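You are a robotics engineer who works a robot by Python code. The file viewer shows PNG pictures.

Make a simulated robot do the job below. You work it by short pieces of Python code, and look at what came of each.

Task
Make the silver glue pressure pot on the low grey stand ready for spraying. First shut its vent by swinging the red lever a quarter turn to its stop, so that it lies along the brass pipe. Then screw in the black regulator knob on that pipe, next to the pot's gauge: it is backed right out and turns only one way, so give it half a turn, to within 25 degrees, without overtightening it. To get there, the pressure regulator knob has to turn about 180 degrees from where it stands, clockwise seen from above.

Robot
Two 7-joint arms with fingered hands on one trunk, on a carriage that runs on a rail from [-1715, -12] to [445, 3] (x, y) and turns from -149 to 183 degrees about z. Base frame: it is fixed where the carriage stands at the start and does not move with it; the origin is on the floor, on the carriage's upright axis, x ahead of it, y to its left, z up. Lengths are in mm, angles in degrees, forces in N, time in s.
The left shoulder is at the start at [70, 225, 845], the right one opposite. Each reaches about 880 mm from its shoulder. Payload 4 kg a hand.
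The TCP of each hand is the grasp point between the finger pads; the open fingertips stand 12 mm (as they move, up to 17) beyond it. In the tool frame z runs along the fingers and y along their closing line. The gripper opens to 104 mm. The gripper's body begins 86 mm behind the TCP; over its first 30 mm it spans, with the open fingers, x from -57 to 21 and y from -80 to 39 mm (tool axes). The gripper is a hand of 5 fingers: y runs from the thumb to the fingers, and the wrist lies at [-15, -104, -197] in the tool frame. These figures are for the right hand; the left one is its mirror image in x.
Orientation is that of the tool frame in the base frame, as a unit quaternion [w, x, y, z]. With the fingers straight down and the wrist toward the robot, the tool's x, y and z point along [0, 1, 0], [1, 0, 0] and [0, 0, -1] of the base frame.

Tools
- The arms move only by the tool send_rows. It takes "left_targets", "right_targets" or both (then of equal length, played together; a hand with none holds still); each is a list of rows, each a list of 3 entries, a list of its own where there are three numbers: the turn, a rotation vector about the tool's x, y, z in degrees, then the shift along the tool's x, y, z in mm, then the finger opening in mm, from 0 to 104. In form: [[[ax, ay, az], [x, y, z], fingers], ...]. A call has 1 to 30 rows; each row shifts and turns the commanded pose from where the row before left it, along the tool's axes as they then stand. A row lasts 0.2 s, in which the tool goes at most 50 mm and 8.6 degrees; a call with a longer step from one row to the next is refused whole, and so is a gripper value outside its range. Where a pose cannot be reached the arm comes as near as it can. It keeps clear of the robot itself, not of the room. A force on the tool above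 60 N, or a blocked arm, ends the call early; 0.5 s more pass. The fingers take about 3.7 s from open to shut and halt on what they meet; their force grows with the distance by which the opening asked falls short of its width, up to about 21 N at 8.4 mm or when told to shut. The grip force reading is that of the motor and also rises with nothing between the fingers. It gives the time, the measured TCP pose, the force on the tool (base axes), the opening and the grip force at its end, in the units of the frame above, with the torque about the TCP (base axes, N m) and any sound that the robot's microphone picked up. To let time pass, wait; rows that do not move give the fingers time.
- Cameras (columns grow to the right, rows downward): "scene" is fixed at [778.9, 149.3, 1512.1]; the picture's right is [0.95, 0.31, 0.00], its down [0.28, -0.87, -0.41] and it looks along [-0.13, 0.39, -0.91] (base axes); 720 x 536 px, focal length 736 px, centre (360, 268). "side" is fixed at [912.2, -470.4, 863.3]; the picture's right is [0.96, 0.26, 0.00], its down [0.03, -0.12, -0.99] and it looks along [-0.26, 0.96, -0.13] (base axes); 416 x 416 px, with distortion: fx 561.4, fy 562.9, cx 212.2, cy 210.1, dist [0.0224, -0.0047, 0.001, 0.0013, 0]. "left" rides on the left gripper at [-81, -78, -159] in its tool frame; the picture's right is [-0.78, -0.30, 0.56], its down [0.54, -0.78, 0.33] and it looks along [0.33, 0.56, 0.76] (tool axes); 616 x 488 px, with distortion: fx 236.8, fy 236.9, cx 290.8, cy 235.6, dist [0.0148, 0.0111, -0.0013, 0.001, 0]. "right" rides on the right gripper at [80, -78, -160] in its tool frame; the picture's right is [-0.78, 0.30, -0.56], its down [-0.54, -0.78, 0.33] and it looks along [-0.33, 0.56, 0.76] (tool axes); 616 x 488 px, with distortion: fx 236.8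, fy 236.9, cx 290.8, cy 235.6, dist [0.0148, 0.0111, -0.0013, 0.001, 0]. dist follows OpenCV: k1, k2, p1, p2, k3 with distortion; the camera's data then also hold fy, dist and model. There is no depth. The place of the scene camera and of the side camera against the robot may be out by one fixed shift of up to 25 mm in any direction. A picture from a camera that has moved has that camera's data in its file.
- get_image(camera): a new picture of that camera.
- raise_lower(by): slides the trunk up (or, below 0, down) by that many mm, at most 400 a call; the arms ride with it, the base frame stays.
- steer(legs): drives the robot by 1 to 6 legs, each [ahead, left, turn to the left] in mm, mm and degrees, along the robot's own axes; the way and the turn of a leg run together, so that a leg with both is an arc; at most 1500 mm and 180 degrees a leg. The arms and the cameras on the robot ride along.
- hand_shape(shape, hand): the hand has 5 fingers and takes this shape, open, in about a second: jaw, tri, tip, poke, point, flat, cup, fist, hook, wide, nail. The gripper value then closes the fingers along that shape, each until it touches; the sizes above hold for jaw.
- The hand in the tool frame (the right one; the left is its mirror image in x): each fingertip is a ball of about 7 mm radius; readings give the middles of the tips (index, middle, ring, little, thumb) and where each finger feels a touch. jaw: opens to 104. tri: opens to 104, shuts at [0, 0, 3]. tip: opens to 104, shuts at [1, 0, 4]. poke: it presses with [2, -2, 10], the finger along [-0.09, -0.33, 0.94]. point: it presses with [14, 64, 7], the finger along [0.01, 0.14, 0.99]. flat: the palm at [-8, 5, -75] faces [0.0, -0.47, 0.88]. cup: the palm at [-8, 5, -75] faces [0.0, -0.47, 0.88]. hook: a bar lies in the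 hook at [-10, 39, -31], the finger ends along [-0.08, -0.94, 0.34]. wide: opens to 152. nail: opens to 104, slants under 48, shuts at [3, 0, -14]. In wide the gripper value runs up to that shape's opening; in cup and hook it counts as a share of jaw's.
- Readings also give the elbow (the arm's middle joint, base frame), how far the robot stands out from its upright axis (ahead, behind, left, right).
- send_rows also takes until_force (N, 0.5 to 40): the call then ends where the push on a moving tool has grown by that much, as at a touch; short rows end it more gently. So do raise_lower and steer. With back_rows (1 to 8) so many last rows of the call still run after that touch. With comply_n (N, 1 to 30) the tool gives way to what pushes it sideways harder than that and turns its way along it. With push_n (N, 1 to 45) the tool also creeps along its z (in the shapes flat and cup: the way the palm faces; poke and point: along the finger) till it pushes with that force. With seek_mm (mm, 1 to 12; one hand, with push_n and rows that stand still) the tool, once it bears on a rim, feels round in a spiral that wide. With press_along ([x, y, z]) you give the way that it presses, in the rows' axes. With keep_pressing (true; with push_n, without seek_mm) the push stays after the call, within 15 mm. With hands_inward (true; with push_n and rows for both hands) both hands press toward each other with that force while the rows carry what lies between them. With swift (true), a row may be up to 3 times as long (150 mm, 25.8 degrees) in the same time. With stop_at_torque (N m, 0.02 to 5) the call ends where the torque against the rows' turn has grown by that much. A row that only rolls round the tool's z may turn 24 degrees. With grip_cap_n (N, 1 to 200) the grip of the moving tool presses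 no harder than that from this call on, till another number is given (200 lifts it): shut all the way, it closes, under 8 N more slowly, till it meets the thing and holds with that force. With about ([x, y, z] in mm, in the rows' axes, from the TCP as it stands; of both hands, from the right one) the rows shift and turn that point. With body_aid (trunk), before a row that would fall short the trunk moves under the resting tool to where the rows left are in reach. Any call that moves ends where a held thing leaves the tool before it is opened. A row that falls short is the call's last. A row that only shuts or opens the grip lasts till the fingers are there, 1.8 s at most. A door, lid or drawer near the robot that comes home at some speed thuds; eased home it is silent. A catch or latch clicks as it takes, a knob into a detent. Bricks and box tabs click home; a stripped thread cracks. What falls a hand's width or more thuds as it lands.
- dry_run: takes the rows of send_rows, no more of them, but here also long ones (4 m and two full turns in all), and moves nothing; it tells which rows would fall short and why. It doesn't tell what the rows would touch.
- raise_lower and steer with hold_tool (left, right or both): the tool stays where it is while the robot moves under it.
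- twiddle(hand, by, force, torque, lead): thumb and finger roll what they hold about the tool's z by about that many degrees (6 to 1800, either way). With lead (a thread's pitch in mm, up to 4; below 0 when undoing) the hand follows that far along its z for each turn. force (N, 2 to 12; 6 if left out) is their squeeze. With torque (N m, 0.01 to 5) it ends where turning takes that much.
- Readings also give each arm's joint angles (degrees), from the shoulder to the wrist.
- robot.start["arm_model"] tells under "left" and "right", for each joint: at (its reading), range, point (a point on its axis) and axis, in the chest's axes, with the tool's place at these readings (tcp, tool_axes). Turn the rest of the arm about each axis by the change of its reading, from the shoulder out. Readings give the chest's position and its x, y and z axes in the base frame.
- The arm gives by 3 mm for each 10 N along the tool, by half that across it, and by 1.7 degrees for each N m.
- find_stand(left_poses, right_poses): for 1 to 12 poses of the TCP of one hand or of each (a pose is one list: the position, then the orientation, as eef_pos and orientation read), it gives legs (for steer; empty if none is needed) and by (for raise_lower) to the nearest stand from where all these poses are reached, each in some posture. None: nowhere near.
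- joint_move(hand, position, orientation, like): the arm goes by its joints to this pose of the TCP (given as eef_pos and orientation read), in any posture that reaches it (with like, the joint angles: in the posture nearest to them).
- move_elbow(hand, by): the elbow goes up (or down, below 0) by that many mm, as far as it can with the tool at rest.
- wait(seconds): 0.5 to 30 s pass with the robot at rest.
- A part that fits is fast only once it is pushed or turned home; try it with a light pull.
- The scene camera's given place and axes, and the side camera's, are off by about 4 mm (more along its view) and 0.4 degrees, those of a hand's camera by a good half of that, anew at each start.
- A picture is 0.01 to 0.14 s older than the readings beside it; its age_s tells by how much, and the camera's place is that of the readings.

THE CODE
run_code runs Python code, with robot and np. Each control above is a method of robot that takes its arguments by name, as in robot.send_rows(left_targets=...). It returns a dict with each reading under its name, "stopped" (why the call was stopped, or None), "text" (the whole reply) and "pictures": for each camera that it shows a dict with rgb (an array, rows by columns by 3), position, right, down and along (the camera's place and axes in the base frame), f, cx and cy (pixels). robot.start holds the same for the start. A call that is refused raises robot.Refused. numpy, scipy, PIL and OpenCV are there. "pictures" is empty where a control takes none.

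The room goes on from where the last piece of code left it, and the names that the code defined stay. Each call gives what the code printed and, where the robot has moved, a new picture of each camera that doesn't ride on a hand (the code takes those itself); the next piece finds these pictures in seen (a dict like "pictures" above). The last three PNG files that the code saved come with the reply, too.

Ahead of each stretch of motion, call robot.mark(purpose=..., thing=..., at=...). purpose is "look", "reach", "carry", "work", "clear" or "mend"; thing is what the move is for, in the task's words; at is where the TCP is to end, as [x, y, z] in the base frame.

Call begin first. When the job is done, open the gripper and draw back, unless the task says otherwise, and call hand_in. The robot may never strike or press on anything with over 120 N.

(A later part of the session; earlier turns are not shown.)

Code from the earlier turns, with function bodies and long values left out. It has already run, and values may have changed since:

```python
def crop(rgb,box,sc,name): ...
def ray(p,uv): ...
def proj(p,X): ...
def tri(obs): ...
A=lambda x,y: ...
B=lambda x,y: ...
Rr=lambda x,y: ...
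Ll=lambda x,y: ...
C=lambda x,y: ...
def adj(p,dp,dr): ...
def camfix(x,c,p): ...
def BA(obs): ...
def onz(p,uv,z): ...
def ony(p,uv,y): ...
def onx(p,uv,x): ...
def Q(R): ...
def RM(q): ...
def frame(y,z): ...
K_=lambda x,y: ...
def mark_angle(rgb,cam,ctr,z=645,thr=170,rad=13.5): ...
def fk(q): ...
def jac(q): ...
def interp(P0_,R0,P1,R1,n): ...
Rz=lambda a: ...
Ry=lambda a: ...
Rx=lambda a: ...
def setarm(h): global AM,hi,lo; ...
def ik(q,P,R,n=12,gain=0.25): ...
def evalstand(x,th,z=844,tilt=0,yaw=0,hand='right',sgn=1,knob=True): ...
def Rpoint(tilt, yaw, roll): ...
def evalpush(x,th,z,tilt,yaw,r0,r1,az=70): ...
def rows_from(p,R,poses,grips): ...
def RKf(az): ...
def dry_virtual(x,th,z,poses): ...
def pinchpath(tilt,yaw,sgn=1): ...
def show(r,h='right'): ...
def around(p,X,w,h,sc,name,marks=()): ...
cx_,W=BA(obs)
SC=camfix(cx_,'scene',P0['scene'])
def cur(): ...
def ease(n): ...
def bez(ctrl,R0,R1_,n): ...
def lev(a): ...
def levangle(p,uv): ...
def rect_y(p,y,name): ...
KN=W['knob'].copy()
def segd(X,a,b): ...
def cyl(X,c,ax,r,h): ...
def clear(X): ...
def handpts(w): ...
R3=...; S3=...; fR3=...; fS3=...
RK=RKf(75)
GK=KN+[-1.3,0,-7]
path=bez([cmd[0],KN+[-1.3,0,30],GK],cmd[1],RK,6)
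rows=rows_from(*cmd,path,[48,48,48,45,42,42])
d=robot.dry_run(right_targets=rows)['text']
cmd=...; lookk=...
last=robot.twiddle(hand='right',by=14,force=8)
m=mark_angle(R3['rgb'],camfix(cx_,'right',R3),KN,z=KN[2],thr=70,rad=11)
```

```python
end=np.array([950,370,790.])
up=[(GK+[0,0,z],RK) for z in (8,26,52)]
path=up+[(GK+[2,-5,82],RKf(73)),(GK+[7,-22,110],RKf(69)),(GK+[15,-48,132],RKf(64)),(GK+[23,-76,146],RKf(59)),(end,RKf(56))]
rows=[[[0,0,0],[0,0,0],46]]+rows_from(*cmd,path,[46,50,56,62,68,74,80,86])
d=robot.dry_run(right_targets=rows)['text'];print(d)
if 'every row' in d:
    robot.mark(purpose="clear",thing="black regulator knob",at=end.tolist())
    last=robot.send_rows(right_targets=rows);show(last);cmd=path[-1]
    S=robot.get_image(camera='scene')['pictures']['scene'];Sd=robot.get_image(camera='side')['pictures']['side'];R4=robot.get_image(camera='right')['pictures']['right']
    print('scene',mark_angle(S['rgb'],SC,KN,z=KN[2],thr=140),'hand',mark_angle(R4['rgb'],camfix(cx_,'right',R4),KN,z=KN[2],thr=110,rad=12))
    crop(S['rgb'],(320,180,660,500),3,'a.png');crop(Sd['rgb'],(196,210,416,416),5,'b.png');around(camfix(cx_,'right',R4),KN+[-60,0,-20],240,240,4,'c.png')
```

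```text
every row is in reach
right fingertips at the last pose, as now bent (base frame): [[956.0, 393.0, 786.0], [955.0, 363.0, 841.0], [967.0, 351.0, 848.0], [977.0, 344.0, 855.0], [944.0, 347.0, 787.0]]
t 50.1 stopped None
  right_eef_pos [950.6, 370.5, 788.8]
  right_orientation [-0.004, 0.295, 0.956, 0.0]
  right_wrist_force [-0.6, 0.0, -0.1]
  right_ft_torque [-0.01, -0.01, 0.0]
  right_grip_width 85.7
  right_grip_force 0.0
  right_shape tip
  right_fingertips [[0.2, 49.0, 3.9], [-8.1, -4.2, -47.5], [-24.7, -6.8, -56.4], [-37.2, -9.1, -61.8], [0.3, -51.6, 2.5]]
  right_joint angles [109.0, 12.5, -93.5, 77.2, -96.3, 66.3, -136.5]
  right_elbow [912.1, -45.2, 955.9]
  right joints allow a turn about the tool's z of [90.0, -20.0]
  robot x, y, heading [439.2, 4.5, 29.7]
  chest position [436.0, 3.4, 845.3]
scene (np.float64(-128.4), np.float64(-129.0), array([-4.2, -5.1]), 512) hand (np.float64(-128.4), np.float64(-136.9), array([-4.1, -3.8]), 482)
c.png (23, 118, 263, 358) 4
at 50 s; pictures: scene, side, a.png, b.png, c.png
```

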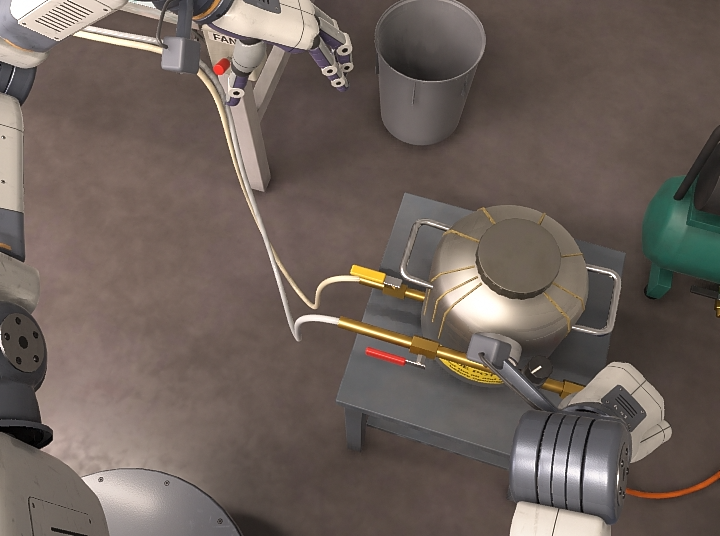

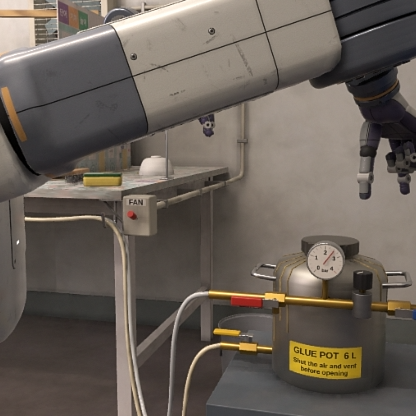

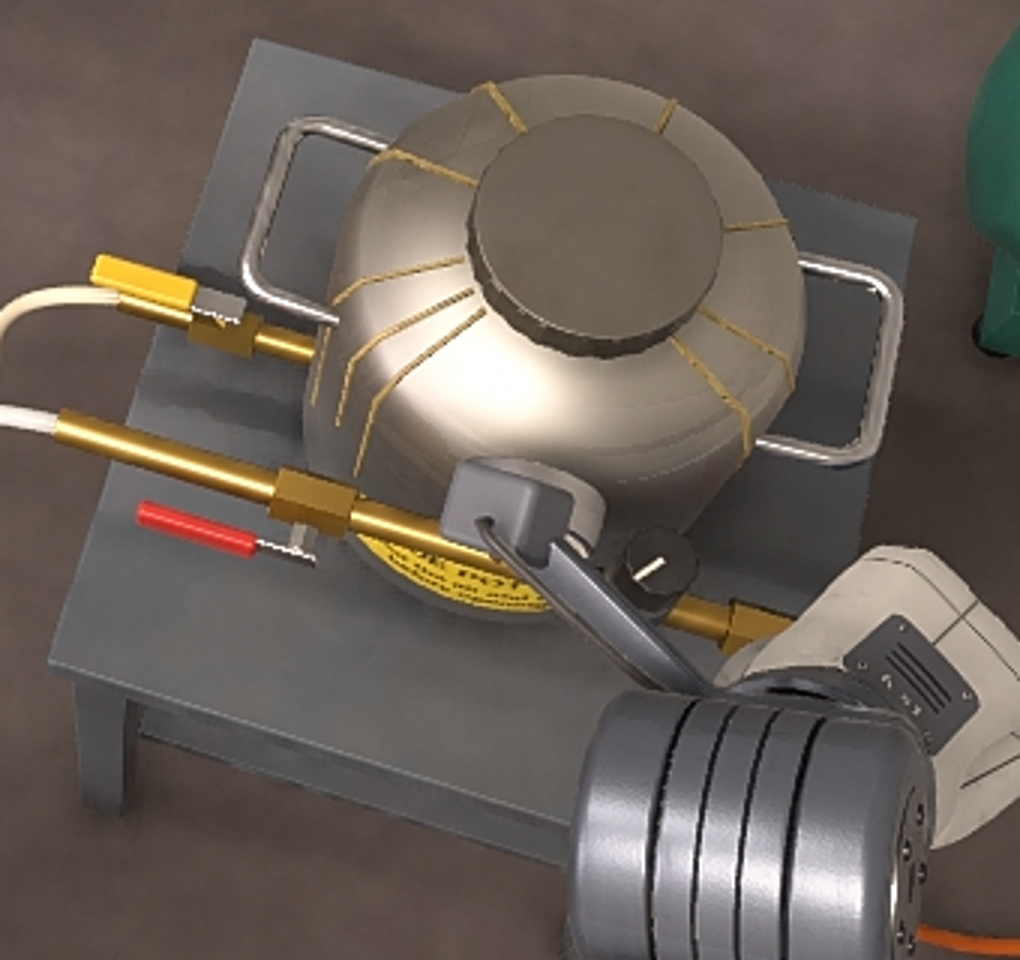

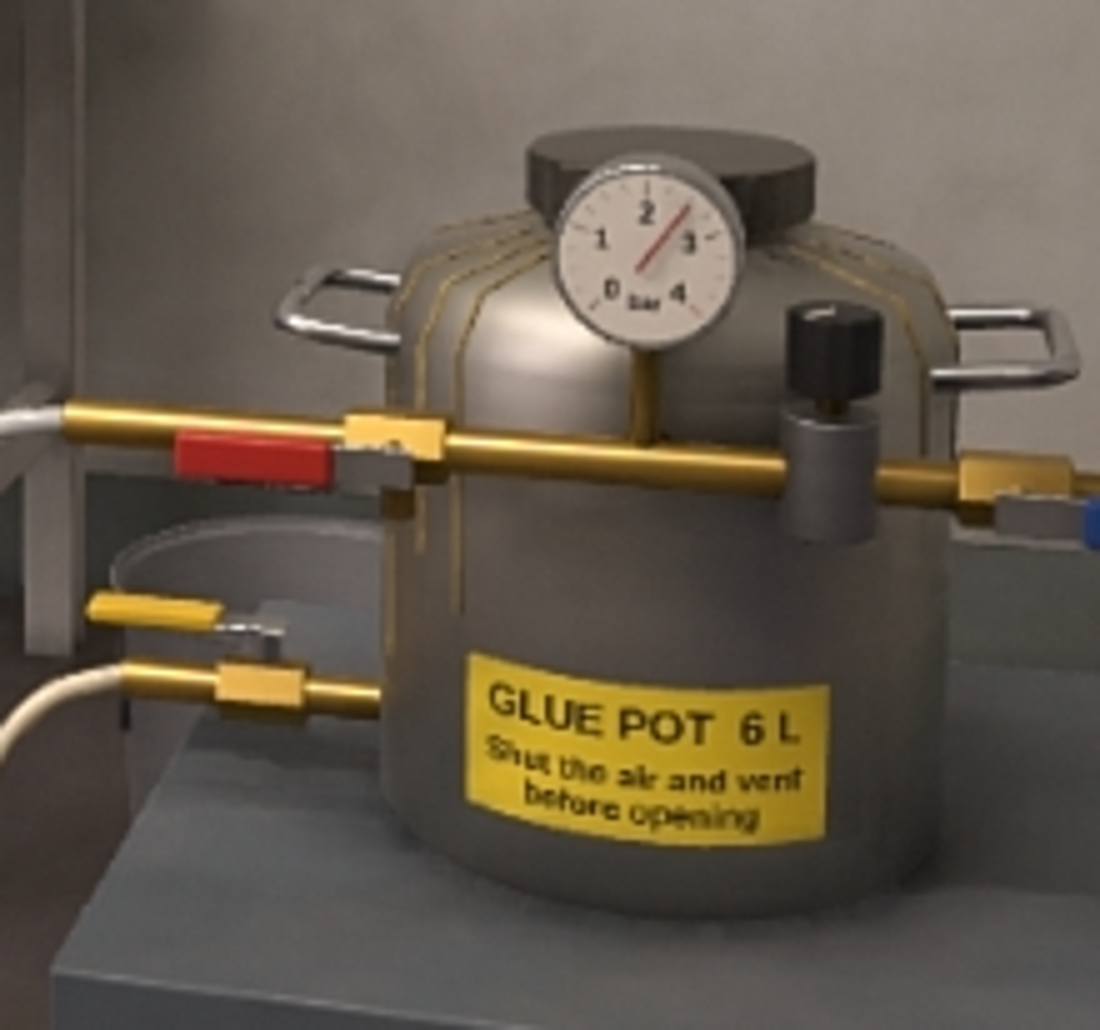

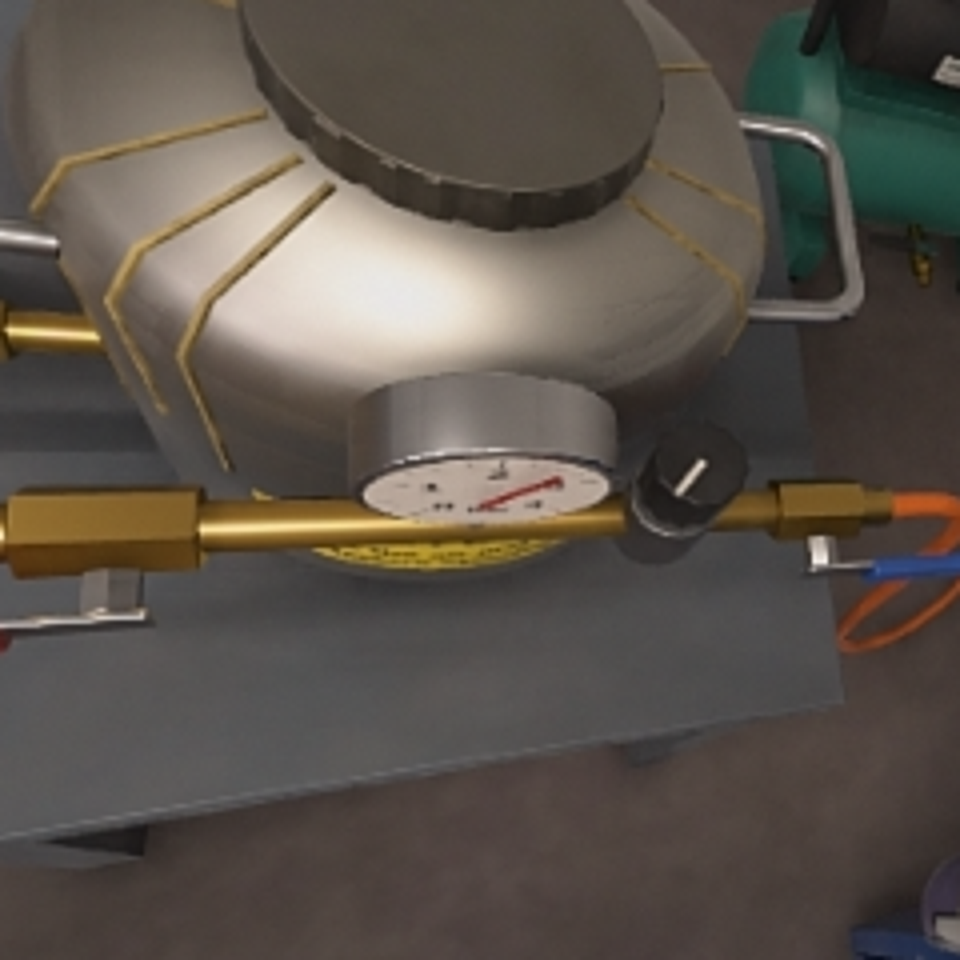

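Request:
hand_in()

```text
Handed in.
```

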